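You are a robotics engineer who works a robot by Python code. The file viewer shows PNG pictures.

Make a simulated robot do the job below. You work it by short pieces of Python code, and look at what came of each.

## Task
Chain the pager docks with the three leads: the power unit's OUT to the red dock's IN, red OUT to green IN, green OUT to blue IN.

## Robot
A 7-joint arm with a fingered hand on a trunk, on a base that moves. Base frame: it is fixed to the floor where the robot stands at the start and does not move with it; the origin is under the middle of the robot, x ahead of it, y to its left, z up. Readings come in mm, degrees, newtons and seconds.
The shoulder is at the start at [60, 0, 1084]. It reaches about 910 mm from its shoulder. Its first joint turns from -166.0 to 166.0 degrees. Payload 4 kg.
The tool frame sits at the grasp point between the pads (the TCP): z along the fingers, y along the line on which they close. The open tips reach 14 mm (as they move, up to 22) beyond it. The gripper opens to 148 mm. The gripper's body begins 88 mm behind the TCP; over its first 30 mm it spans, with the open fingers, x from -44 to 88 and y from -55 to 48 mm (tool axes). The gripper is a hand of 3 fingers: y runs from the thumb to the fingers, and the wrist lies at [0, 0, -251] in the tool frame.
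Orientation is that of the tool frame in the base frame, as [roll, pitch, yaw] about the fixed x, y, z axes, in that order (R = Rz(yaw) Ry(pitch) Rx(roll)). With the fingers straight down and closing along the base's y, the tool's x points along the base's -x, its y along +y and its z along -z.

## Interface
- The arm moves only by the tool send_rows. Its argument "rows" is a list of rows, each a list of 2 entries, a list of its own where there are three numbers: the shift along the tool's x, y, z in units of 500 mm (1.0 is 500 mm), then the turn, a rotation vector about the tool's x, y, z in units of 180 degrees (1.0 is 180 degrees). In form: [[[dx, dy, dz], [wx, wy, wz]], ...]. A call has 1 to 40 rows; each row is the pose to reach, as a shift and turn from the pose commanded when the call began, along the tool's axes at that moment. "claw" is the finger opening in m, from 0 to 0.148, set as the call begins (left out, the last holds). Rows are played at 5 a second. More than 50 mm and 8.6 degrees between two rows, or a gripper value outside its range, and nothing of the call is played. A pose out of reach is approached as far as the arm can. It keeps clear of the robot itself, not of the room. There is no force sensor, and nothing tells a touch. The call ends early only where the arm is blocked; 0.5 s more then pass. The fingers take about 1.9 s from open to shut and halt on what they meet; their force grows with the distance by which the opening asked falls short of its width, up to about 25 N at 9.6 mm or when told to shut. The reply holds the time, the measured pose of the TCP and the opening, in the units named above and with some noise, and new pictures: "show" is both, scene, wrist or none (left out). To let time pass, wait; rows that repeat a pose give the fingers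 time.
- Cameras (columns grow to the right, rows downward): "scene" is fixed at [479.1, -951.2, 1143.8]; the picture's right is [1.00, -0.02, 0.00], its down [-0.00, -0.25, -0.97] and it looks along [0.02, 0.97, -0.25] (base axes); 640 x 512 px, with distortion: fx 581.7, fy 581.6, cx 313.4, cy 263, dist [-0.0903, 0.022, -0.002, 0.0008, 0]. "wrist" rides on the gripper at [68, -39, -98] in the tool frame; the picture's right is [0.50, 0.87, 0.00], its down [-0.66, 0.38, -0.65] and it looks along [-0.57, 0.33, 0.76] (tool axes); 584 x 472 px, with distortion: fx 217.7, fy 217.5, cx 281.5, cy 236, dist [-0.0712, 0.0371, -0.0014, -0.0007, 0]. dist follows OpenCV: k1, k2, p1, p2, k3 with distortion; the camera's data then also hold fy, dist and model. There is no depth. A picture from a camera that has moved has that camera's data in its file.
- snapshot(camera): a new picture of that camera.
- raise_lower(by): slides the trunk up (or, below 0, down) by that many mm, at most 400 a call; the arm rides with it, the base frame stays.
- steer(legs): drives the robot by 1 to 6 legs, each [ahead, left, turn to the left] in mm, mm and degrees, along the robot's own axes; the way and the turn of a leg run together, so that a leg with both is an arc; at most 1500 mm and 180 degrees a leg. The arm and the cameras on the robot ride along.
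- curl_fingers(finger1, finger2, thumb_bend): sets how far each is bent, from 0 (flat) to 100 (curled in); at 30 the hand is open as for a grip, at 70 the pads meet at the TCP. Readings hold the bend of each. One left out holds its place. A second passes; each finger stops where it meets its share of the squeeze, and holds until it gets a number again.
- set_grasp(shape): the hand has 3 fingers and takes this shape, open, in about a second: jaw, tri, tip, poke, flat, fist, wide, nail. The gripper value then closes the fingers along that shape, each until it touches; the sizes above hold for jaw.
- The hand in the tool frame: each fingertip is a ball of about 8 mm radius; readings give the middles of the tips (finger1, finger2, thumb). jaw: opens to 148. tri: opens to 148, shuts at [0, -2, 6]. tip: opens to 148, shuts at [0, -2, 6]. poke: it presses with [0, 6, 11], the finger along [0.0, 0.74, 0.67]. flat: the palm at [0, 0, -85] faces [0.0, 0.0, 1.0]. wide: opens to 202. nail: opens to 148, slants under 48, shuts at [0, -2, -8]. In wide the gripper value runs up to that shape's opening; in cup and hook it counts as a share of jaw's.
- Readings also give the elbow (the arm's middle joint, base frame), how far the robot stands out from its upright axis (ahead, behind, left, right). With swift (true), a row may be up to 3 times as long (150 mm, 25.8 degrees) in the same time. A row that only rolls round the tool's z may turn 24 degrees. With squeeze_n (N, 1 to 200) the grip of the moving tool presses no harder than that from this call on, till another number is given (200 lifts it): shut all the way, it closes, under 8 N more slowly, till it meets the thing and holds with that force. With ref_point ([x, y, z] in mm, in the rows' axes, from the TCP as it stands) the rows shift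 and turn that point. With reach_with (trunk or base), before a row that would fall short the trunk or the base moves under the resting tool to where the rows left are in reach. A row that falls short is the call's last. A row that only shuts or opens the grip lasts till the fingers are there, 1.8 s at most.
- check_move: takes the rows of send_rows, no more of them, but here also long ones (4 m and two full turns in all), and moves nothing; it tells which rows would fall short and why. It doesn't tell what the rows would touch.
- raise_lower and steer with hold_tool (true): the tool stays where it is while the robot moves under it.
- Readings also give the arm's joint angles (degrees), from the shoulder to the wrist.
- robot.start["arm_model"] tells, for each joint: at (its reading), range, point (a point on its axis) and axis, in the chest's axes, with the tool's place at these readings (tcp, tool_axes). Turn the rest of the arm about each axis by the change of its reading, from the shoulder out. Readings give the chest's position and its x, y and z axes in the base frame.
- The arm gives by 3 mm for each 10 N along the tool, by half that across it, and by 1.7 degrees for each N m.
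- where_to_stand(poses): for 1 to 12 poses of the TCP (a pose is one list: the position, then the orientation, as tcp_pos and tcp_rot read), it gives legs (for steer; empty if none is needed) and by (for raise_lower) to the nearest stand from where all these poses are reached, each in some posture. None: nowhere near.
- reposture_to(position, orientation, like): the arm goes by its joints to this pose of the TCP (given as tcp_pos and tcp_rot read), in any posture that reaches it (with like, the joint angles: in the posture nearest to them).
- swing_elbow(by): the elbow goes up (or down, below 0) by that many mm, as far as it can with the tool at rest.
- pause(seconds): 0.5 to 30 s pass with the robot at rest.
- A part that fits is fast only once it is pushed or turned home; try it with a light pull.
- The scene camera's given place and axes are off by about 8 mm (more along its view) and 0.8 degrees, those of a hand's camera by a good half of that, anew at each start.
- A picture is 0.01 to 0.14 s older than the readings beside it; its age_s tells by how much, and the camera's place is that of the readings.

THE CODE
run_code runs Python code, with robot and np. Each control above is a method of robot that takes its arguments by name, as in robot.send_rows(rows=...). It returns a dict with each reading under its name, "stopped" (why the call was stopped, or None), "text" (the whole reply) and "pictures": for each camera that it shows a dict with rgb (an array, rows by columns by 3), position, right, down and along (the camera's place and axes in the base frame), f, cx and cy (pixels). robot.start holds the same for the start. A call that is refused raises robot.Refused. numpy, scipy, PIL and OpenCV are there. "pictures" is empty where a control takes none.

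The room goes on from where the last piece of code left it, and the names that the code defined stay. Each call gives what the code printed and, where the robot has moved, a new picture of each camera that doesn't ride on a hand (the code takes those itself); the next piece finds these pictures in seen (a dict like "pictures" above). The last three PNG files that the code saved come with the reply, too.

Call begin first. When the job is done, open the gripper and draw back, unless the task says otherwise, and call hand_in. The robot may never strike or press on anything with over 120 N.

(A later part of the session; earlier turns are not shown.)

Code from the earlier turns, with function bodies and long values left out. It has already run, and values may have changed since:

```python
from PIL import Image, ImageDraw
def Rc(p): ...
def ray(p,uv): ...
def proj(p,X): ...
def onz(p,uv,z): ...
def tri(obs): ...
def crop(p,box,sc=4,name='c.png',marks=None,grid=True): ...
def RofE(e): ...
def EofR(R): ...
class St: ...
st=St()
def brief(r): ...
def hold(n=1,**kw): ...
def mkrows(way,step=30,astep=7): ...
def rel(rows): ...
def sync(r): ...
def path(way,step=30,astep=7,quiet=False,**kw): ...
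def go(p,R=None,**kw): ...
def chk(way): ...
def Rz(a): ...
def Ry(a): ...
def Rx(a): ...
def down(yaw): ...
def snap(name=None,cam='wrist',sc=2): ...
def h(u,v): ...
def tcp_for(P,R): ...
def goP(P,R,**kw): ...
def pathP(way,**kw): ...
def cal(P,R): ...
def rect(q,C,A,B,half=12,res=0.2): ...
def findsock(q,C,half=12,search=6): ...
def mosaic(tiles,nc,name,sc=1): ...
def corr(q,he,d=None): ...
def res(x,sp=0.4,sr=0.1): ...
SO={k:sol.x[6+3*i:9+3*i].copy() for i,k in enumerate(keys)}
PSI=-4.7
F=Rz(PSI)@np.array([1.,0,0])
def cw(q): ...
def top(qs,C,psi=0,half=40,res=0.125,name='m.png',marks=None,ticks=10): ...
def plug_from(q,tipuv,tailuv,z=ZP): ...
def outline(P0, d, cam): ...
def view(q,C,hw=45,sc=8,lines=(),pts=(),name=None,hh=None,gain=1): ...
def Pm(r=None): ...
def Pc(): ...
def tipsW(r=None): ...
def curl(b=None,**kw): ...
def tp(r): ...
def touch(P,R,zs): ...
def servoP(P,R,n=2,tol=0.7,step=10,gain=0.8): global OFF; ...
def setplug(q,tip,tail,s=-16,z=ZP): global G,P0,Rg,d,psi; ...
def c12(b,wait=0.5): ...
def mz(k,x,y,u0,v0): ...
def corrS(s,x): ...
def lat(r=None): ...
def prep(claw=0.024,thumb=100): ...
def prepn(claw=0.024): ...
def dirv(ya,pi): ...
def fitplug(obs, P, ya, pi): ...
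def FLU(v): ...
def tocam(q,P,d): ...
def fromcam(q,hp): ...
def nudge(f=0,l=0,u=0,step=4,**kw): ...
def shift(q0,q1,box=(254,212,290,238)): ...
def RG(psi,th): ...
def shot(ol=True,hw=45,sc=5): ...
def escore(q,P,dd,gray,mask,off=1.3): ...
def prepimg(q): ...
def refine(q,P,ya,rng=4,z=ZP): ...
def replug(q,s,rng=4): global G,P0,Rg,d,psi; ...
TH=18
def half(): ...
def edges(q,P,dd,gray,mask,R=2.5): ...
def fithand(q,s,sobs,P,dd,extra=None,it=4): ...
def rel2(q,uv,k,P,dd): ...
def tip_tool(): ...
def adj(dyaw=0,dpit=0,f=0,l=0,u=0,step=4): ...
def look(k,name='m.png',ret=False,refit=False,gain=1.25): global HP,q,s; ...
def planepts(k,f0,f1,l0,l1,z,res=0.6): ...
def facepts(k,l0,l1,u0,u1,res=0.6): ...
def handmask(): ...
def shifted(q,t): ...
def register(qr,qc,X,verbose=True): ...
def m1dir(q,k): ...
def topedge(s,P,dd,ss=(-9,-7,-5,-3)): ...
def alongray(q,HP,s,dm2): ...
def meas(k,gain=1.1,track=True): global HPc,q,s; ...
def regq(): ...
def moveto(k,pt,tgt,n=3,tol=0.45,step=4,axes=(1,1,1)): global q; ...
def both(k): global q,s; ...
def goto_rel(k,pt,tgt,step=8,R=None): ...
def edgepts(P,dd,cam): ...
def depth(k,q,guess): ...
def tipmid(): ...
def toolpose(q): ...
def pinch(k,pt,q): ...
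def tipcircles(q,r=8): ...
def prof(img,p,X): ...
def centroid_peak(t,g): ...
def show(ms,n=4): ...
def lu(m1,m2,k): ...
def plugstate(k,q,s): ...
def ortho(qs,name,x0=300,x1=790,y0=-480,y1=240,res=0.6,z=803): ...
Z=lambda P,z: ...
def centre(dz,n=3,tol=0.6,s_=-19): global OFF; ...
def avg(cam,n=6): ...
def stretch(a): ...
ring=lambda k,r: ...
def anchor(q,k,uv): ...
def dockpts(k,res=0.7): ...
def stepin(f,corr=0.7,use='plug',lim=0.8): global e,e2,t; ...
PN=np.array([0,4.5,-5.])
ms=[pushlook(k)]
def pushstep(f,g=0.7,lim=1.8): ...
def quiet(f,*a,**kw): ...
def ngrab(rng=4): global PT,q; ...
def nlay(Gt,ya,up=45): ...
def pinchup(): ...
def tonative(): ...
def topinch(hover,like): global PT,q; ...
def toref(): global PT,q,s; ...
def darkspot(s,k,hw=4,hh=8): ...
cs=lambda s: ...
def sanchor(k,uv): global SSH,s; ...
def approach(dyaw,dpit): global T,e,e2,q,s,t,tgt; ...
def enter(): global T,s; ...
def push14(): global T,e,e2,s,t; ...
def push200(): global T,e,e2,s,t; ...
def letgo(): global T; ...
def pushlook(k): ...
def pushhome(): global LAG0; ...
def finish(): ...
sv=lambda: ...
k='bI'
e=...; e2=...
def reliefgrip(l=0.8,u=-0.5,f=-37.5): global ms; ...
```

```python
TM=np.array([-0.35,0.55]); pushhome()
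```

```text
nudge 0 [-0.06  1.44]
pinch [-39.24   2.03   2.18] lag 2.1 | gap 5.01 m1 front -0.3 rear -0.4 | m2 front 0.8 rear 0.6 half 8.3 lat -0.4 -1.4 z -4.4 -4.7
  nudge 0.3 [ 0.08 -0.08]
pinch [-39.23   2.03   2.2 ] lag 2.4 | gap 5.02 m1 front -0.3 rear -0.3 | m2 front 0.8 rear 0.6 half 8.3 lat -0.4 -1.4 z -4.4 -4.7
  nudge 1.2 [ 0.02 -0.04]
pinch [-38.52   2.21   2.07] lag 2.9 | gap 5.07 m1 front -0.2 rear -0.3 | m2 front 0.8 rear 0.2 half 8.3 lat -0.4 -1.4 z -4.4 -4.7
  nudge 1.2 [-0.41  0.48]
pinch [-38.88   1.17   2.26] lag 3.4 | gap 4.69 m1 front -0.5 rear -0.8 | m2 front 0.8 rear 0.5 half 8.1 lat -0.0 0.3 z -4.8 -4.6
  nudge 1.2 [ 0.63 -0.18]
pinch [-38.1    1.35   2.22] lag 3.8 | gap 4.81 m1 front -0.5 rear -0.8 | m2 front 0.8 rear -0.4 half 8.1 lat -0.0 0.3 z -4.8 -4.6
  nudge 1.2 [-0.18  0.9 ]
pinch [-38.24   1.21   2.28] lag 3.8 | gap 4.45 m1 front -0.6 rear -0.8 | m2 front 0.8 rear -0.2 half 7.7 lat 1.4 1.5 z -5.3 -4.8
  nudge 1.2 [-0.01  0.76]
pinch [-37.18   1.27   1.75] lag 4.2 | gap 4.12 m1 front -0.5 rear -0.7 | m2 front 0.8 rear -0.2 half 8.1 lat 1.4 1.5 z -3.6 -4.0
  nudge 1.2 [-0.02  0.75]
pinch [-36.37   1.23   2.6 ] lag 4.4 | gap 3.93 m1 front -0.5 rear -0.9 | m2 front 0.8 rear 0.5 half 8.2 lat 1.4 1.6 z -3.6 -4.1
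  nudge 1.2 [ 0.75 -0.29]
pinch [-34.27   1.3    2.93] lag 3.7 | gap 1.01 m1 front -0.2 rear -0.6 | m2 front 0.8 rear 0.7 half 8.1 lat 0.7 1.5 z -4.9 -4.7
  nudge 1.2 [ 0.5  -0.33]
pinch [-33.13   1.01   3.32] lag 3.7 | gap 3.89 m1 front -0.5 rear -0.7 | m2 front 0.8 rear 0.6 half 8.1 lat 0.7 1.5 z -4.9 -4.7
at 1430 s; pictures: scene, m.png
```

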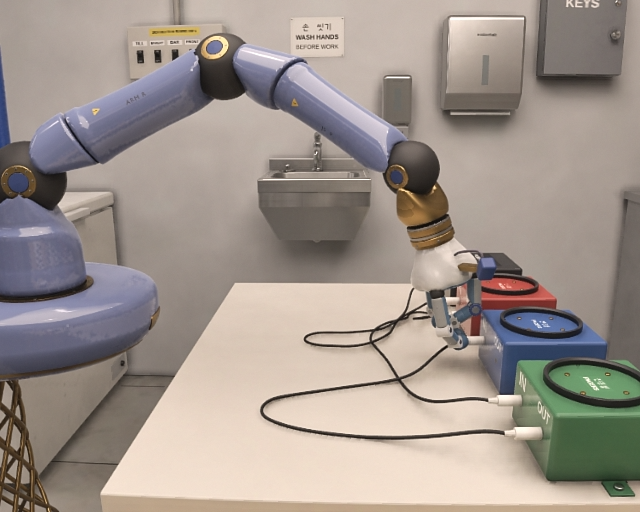

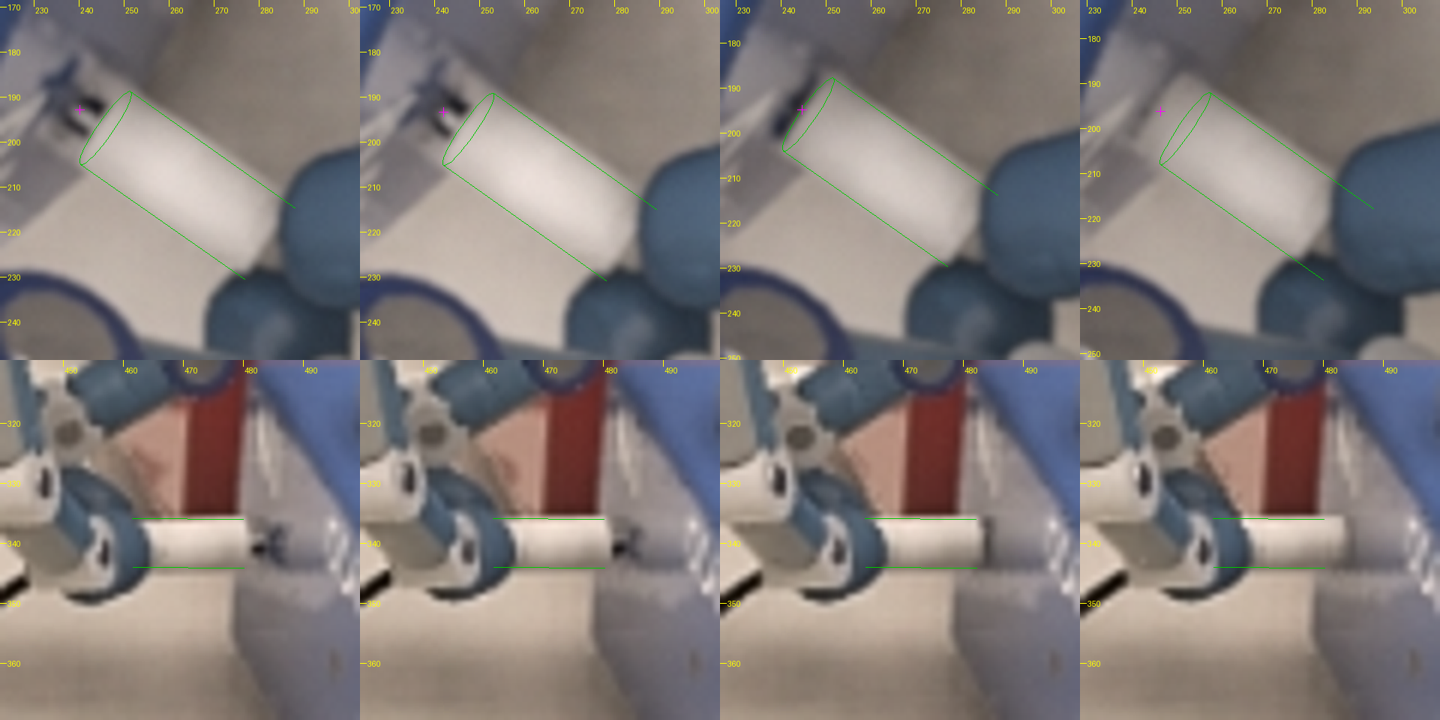

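```python
finish()
```

```text
pinch [-32.92   0.9    3.22] lag 4.7 | gap 3.69 m1 front -0.5 rear -0.8 | m2 front 0.8 rear 0.5 half 8.1 lat 0.7 1.5 z -4.9 -4.7
pinch [-33.68   1.34   3.7 ] lag 5.1 | gap 3.50 m1 front -0.6 rear -0.7 | m2 front 0.8 rear 0.5 half 8.2 lat 2.6 2.2 z -4.4 -6.2
pinch [-33.35   1.34   2.8 ] lag 5.9 | gap 3.20 m1 front -0.6 rear -0.7 | m2 front 0.8 rear 0.5 half 8.2 lat 2.6 2.9 z -4.4 -4.1
pinch [-32.99   1.84   3.26] lag 2.0 | gap 3.78 m1 front -0.4 rear -0.5 | m2 front 0.8 rear 0.6 half 8.2 lat -0.0 -0.5 z -5.1 -5.2
pinch [-33.69   0.96   3.23] lag 0.3 | gap 3.39 m1 front -0.6 rear -0.7 | m2 front 0.8 rear 0.6 half 8.2 lat -2.9 -2.0 z -5.8 -6.4
c 60 [60.0, 60.0, 100.0] [[23.5, 13.2, 5.9], [-22.6, 12.6, 6.2]] [826.21 826.29]
pinch [-44.32   2.62  33.17] lag 0.7 | gap 3.46 m1 front 0.1 rear -0.0 | m2 front 0.8 rear 0.7 half 23.1 lat -0.3 -0.4 z 5.9 6.2
at 1439 s; pictures: scene, m.png
```

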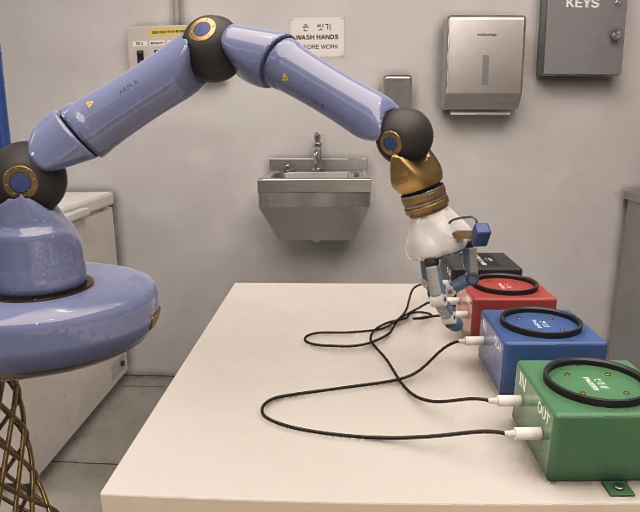

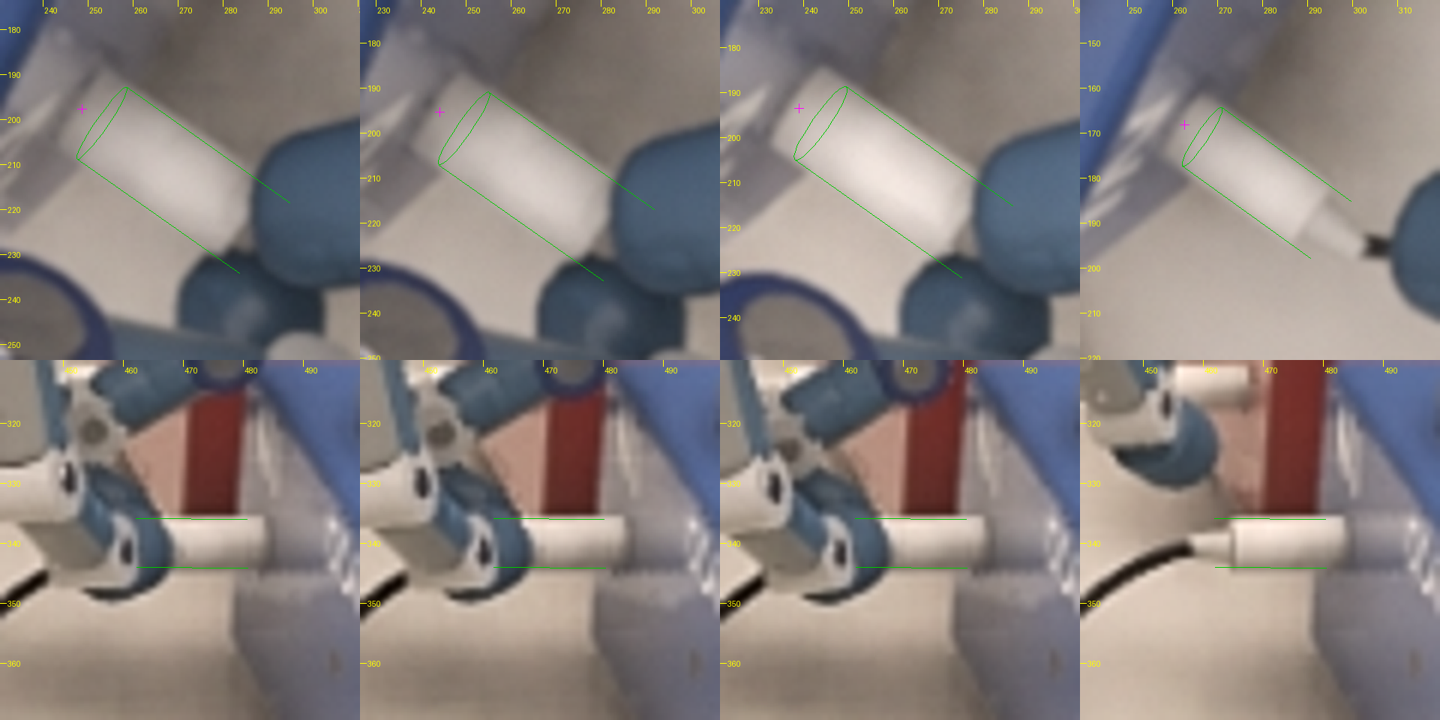

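```python
nudge(-50,0,70,step=15)
hold(1,squeeze_n=200); robot.curl_fingers(finger1=45,finger2=45); robot.set_grasp(shape='jaw'); r=hold(8,claw=0.148); print(tp(r))
PT=np.zeros(3)
goP(np.array([625,-60,925.]),RG(PSI,TH),step=20); hold(2); qa=cw(snap('w'))
goP(np.array([660,0,935.]),RG(PSI,TH),step=20); hold(2); qb=cw(snap('w2'))
```

```text
[29.0, 29.0, 30.0] [[71.0, 41.4, 6.5], [-70.6, 40.8, 6.2], [0.1, -81.4, 6.7]] gap 148.2
at [625.5, -61.7, 926.1] [-161.9, 0.3, -94.9] err [ 0.5 -1.7  1.1] 0.37 gap 148.2 J [-38.4, 39.8, -49.2, 97.6, 42.8, 42.1, 156.8]
at [659.1, -0.0, 936.1] [-162.1, 0.1, -94.8] err [-0.9 -0.   1.1] 0.17 gap 148.2 J [-41.7, 45.7, -50.0, 85.9, 41.4, 48.3, 167.3]
at 1449 s; pictures: scene, w.png, w2.png
```

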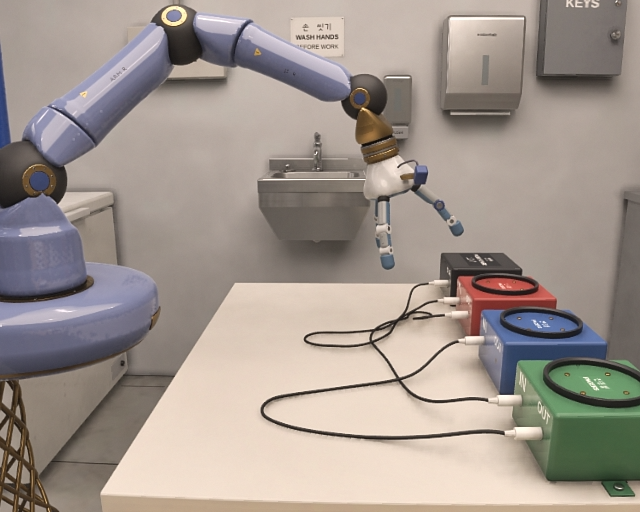

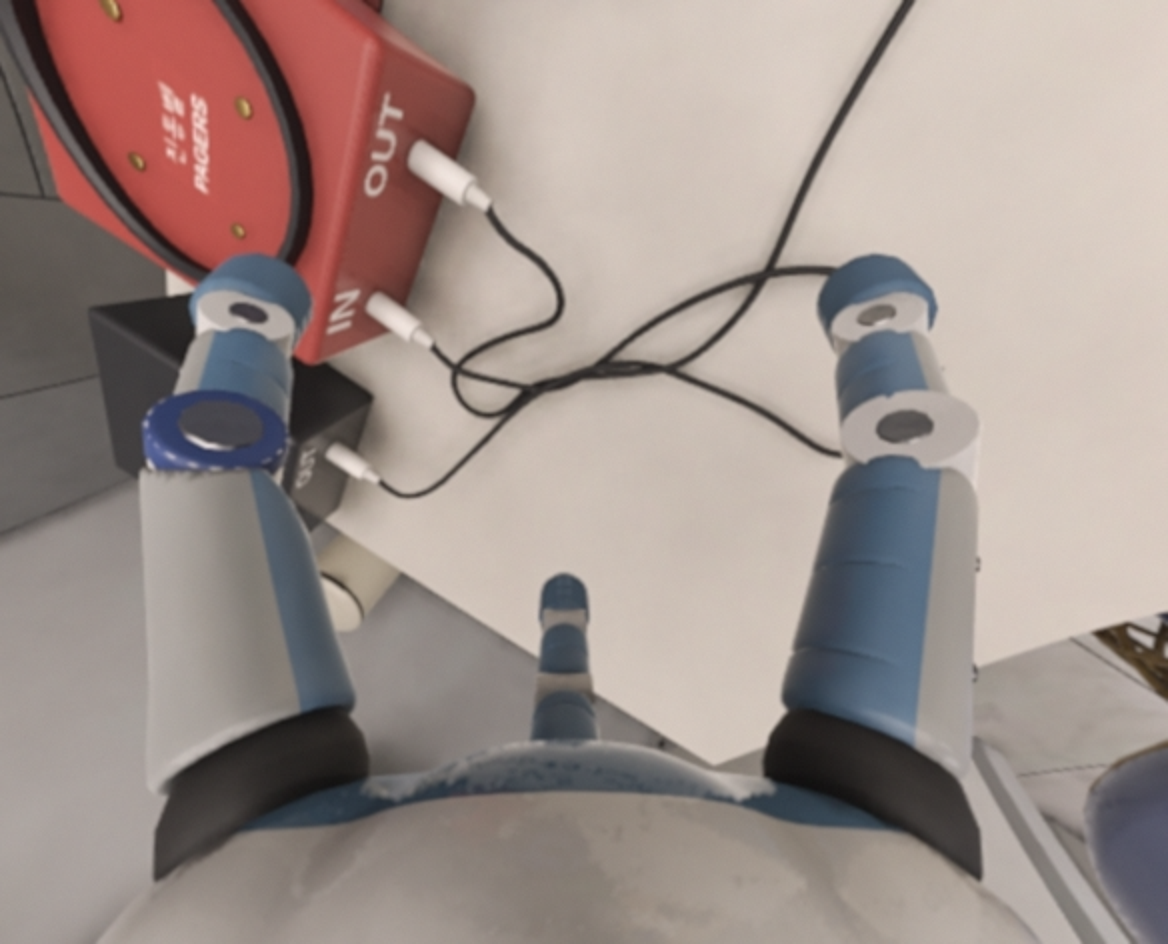

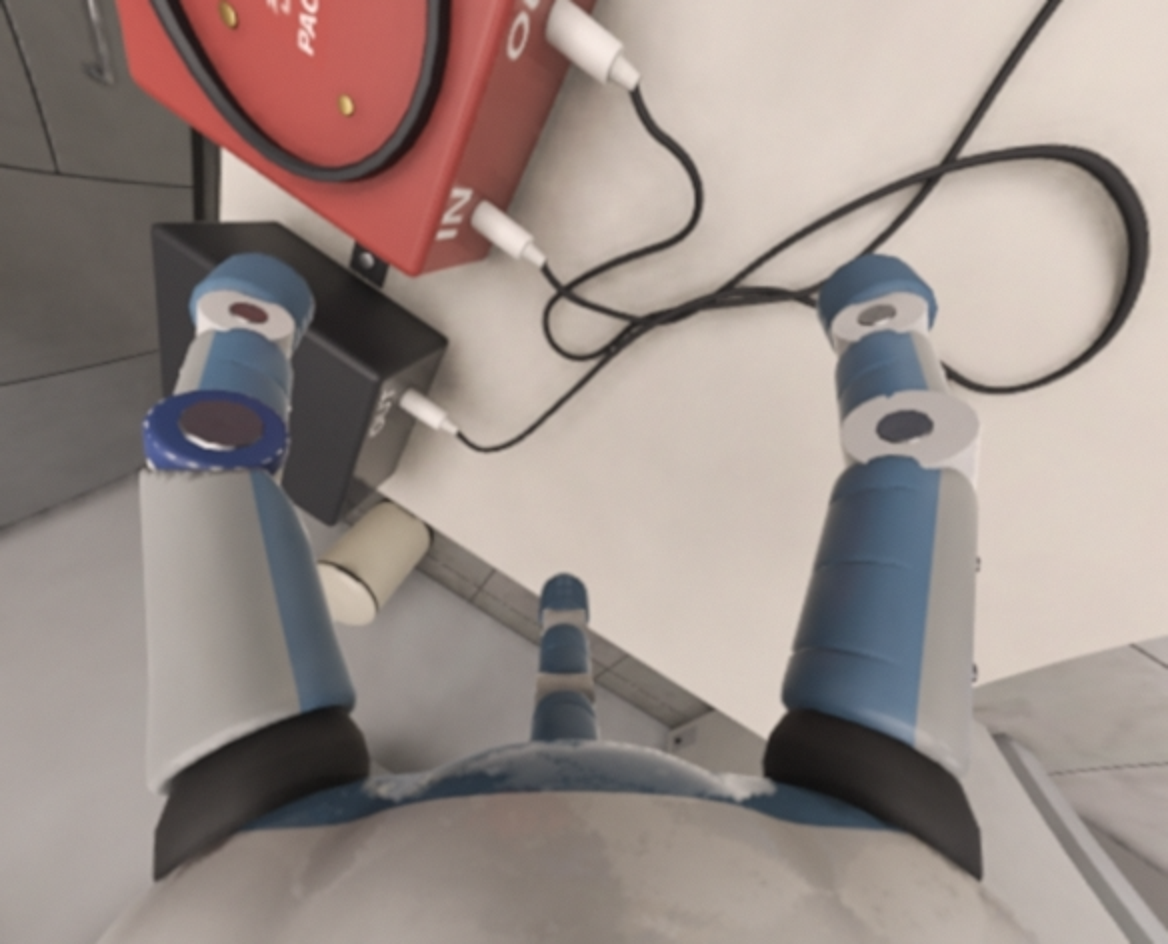

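```python
goP(np.array([560,-120,1020.]),RG(PSI,TH),step=25)
goP(np.array([500,-150,1080.]),RG(PSI,TH),step=25)
robot.pause(seconds=5)
SSH=np.zeros(3); s=avg('scene',6)
tiles=[]
for kk in ('pO','rI','rO','gI','gO','bI'):
    hw=16 if kk[0] in 'pr' else 24
    tiles.append(view(s,SO[kk]-16*F,hw,480//(2*hw),outline(SO[kk],F,s['position'])[2:9]))
mosaic(tiles,3,'m.png')
Image.fromarray(s['rgb']).crop((220,230,640,512)).resize((1260,846),Image.BICUBIC).save('s.png')
q=cw(snap('w'))
```

```text
at [560.9, -120.8, 1019.9] [-161.9, 0.2, -94.7] err [ 0.9 -0.8 -0.1] 0.22 gap 148.2 J [-45.1, 22.8, -61.3, 105.3, 30.2, 48.2, 156.5]
at [500.4, -151.1, 1079.4] [-161.9, 0.2, -94.7] err [ 0.4 -1.1 -0.6] 0.22 gap 148.2 J [-68.6, 6.7, -83.2, 109.4, 12.1, 52.5, 165.5]
at 1457 s; pictures: scene, m.png, s.png, w.png
```

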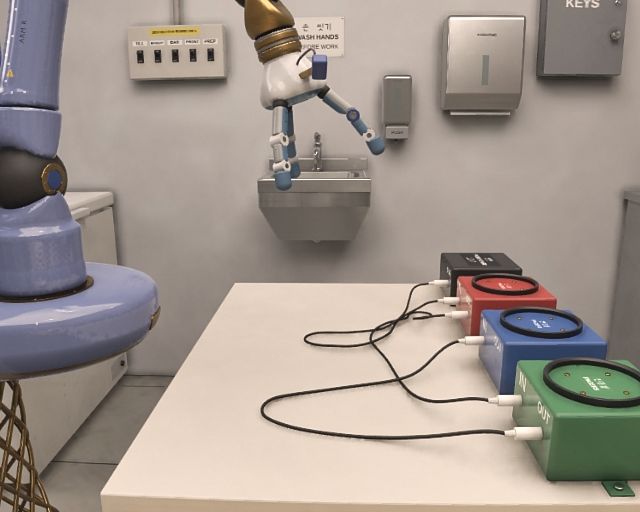

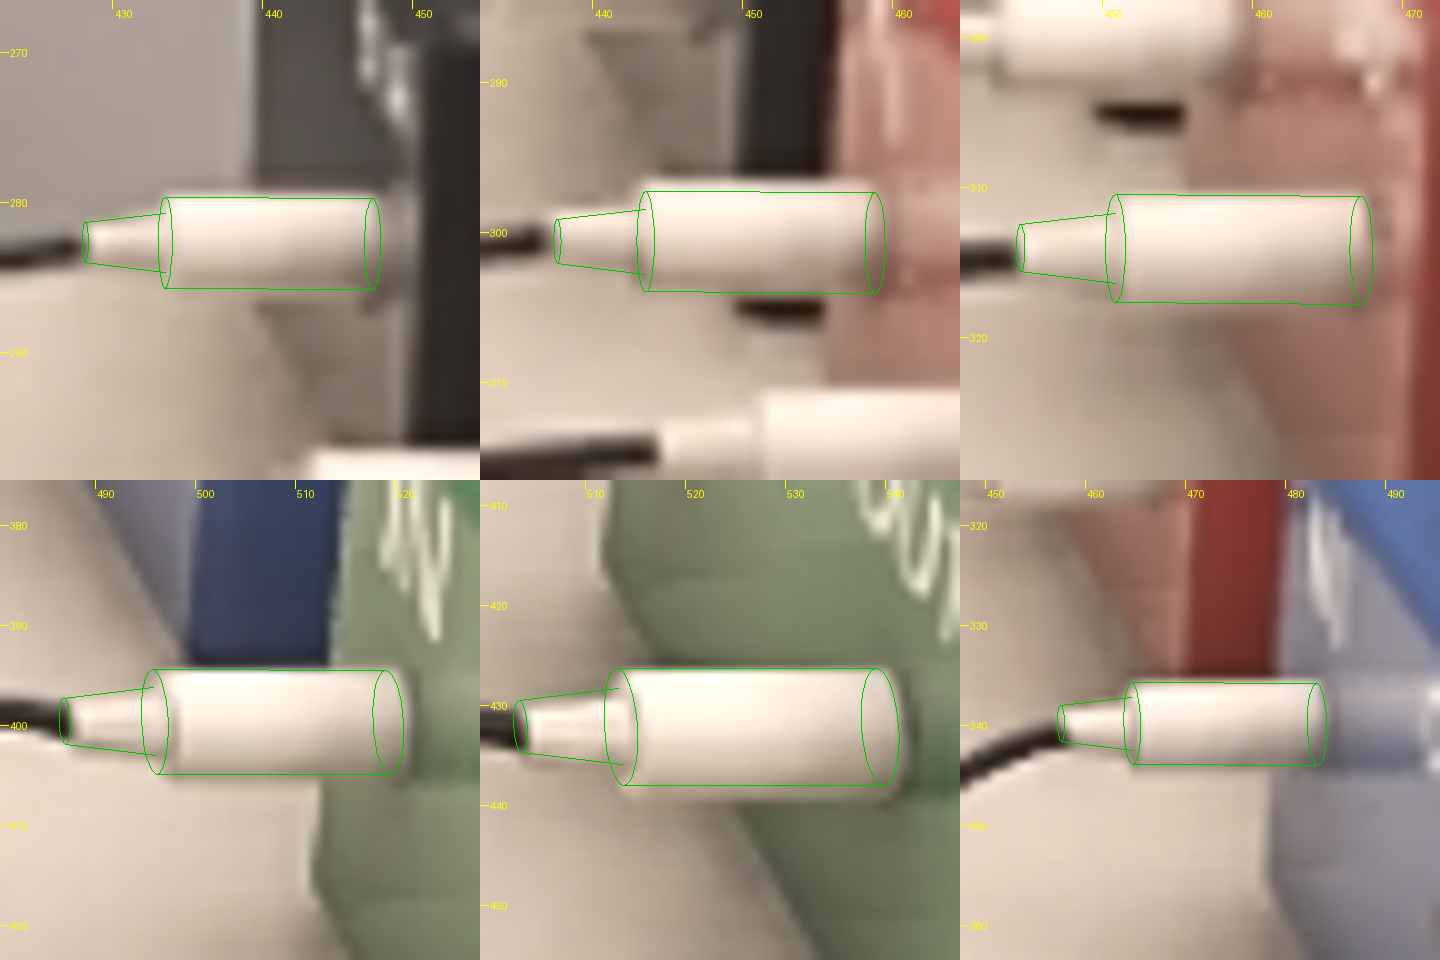

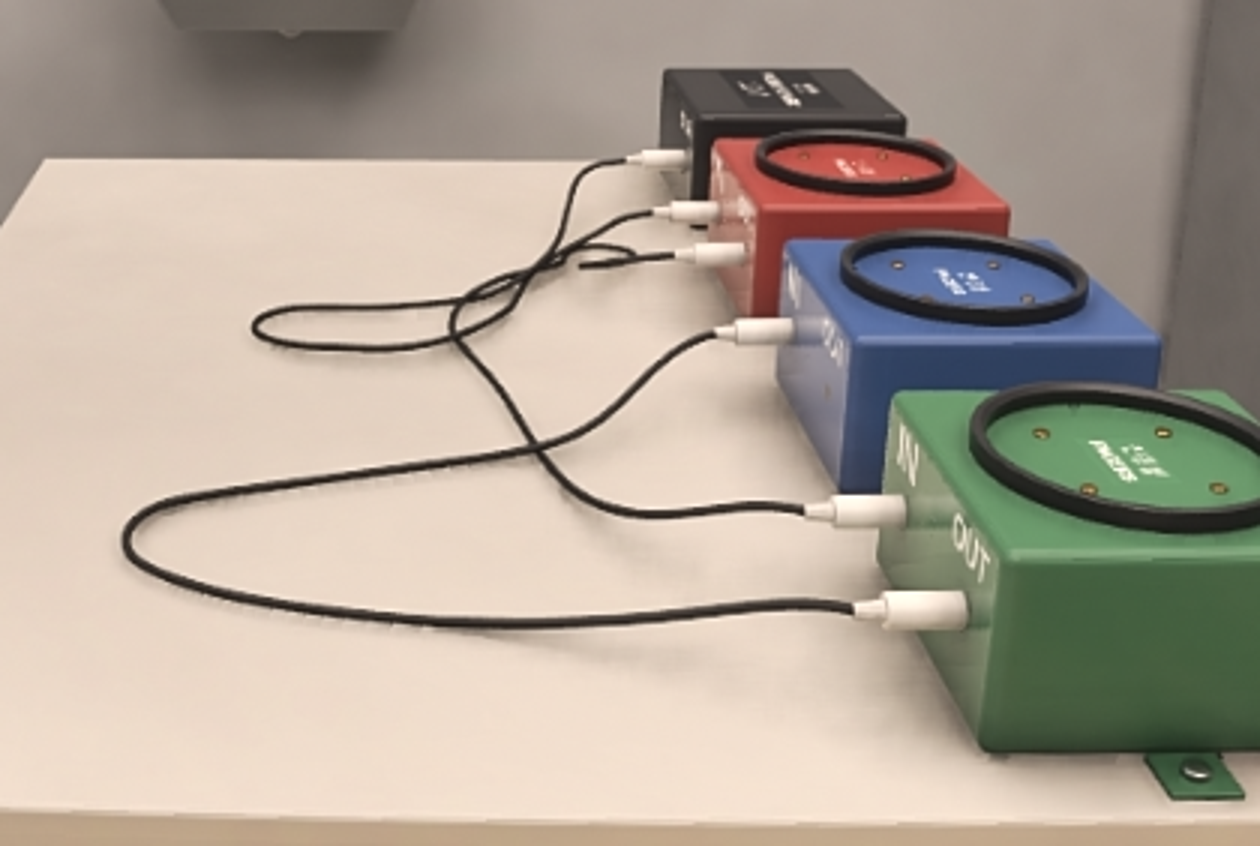

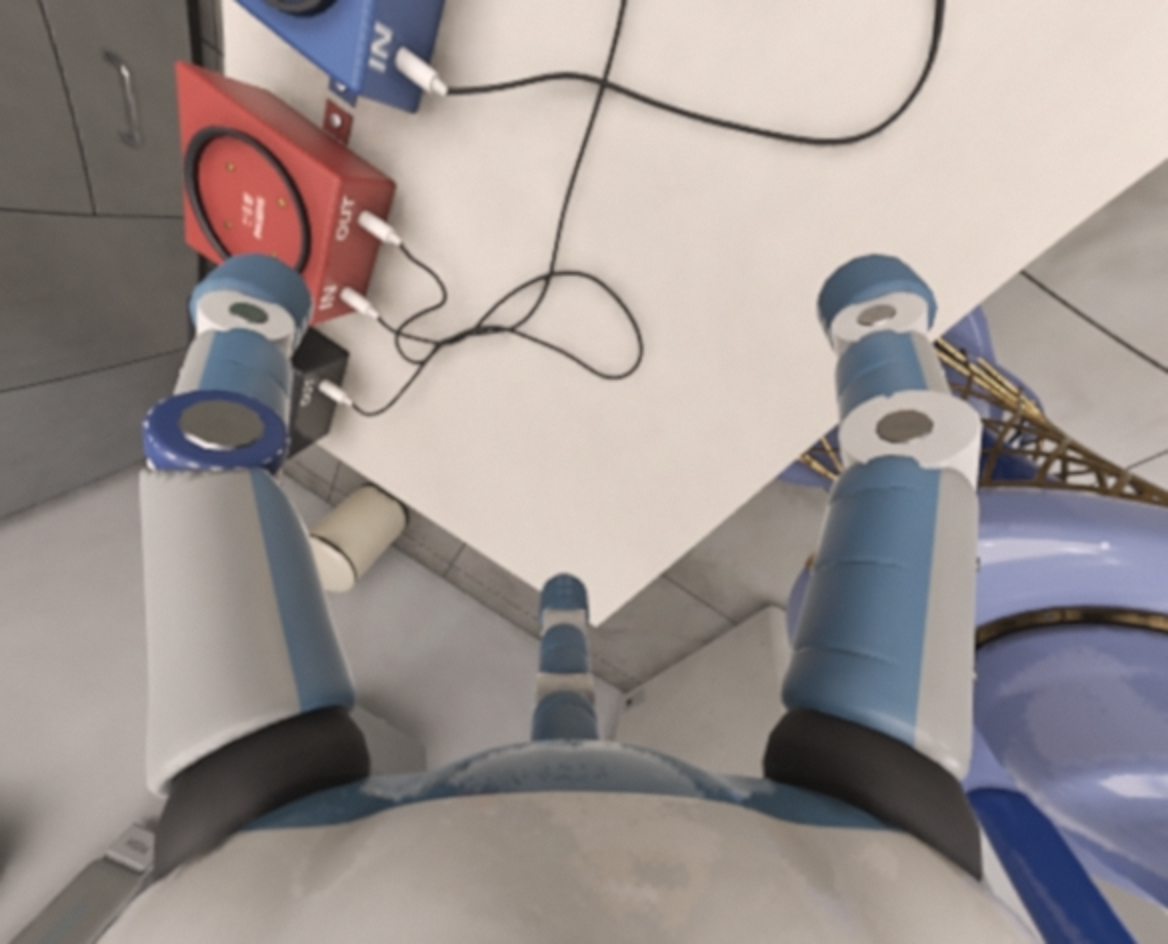

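Request:
hand_in()

```text
Handed in.
```

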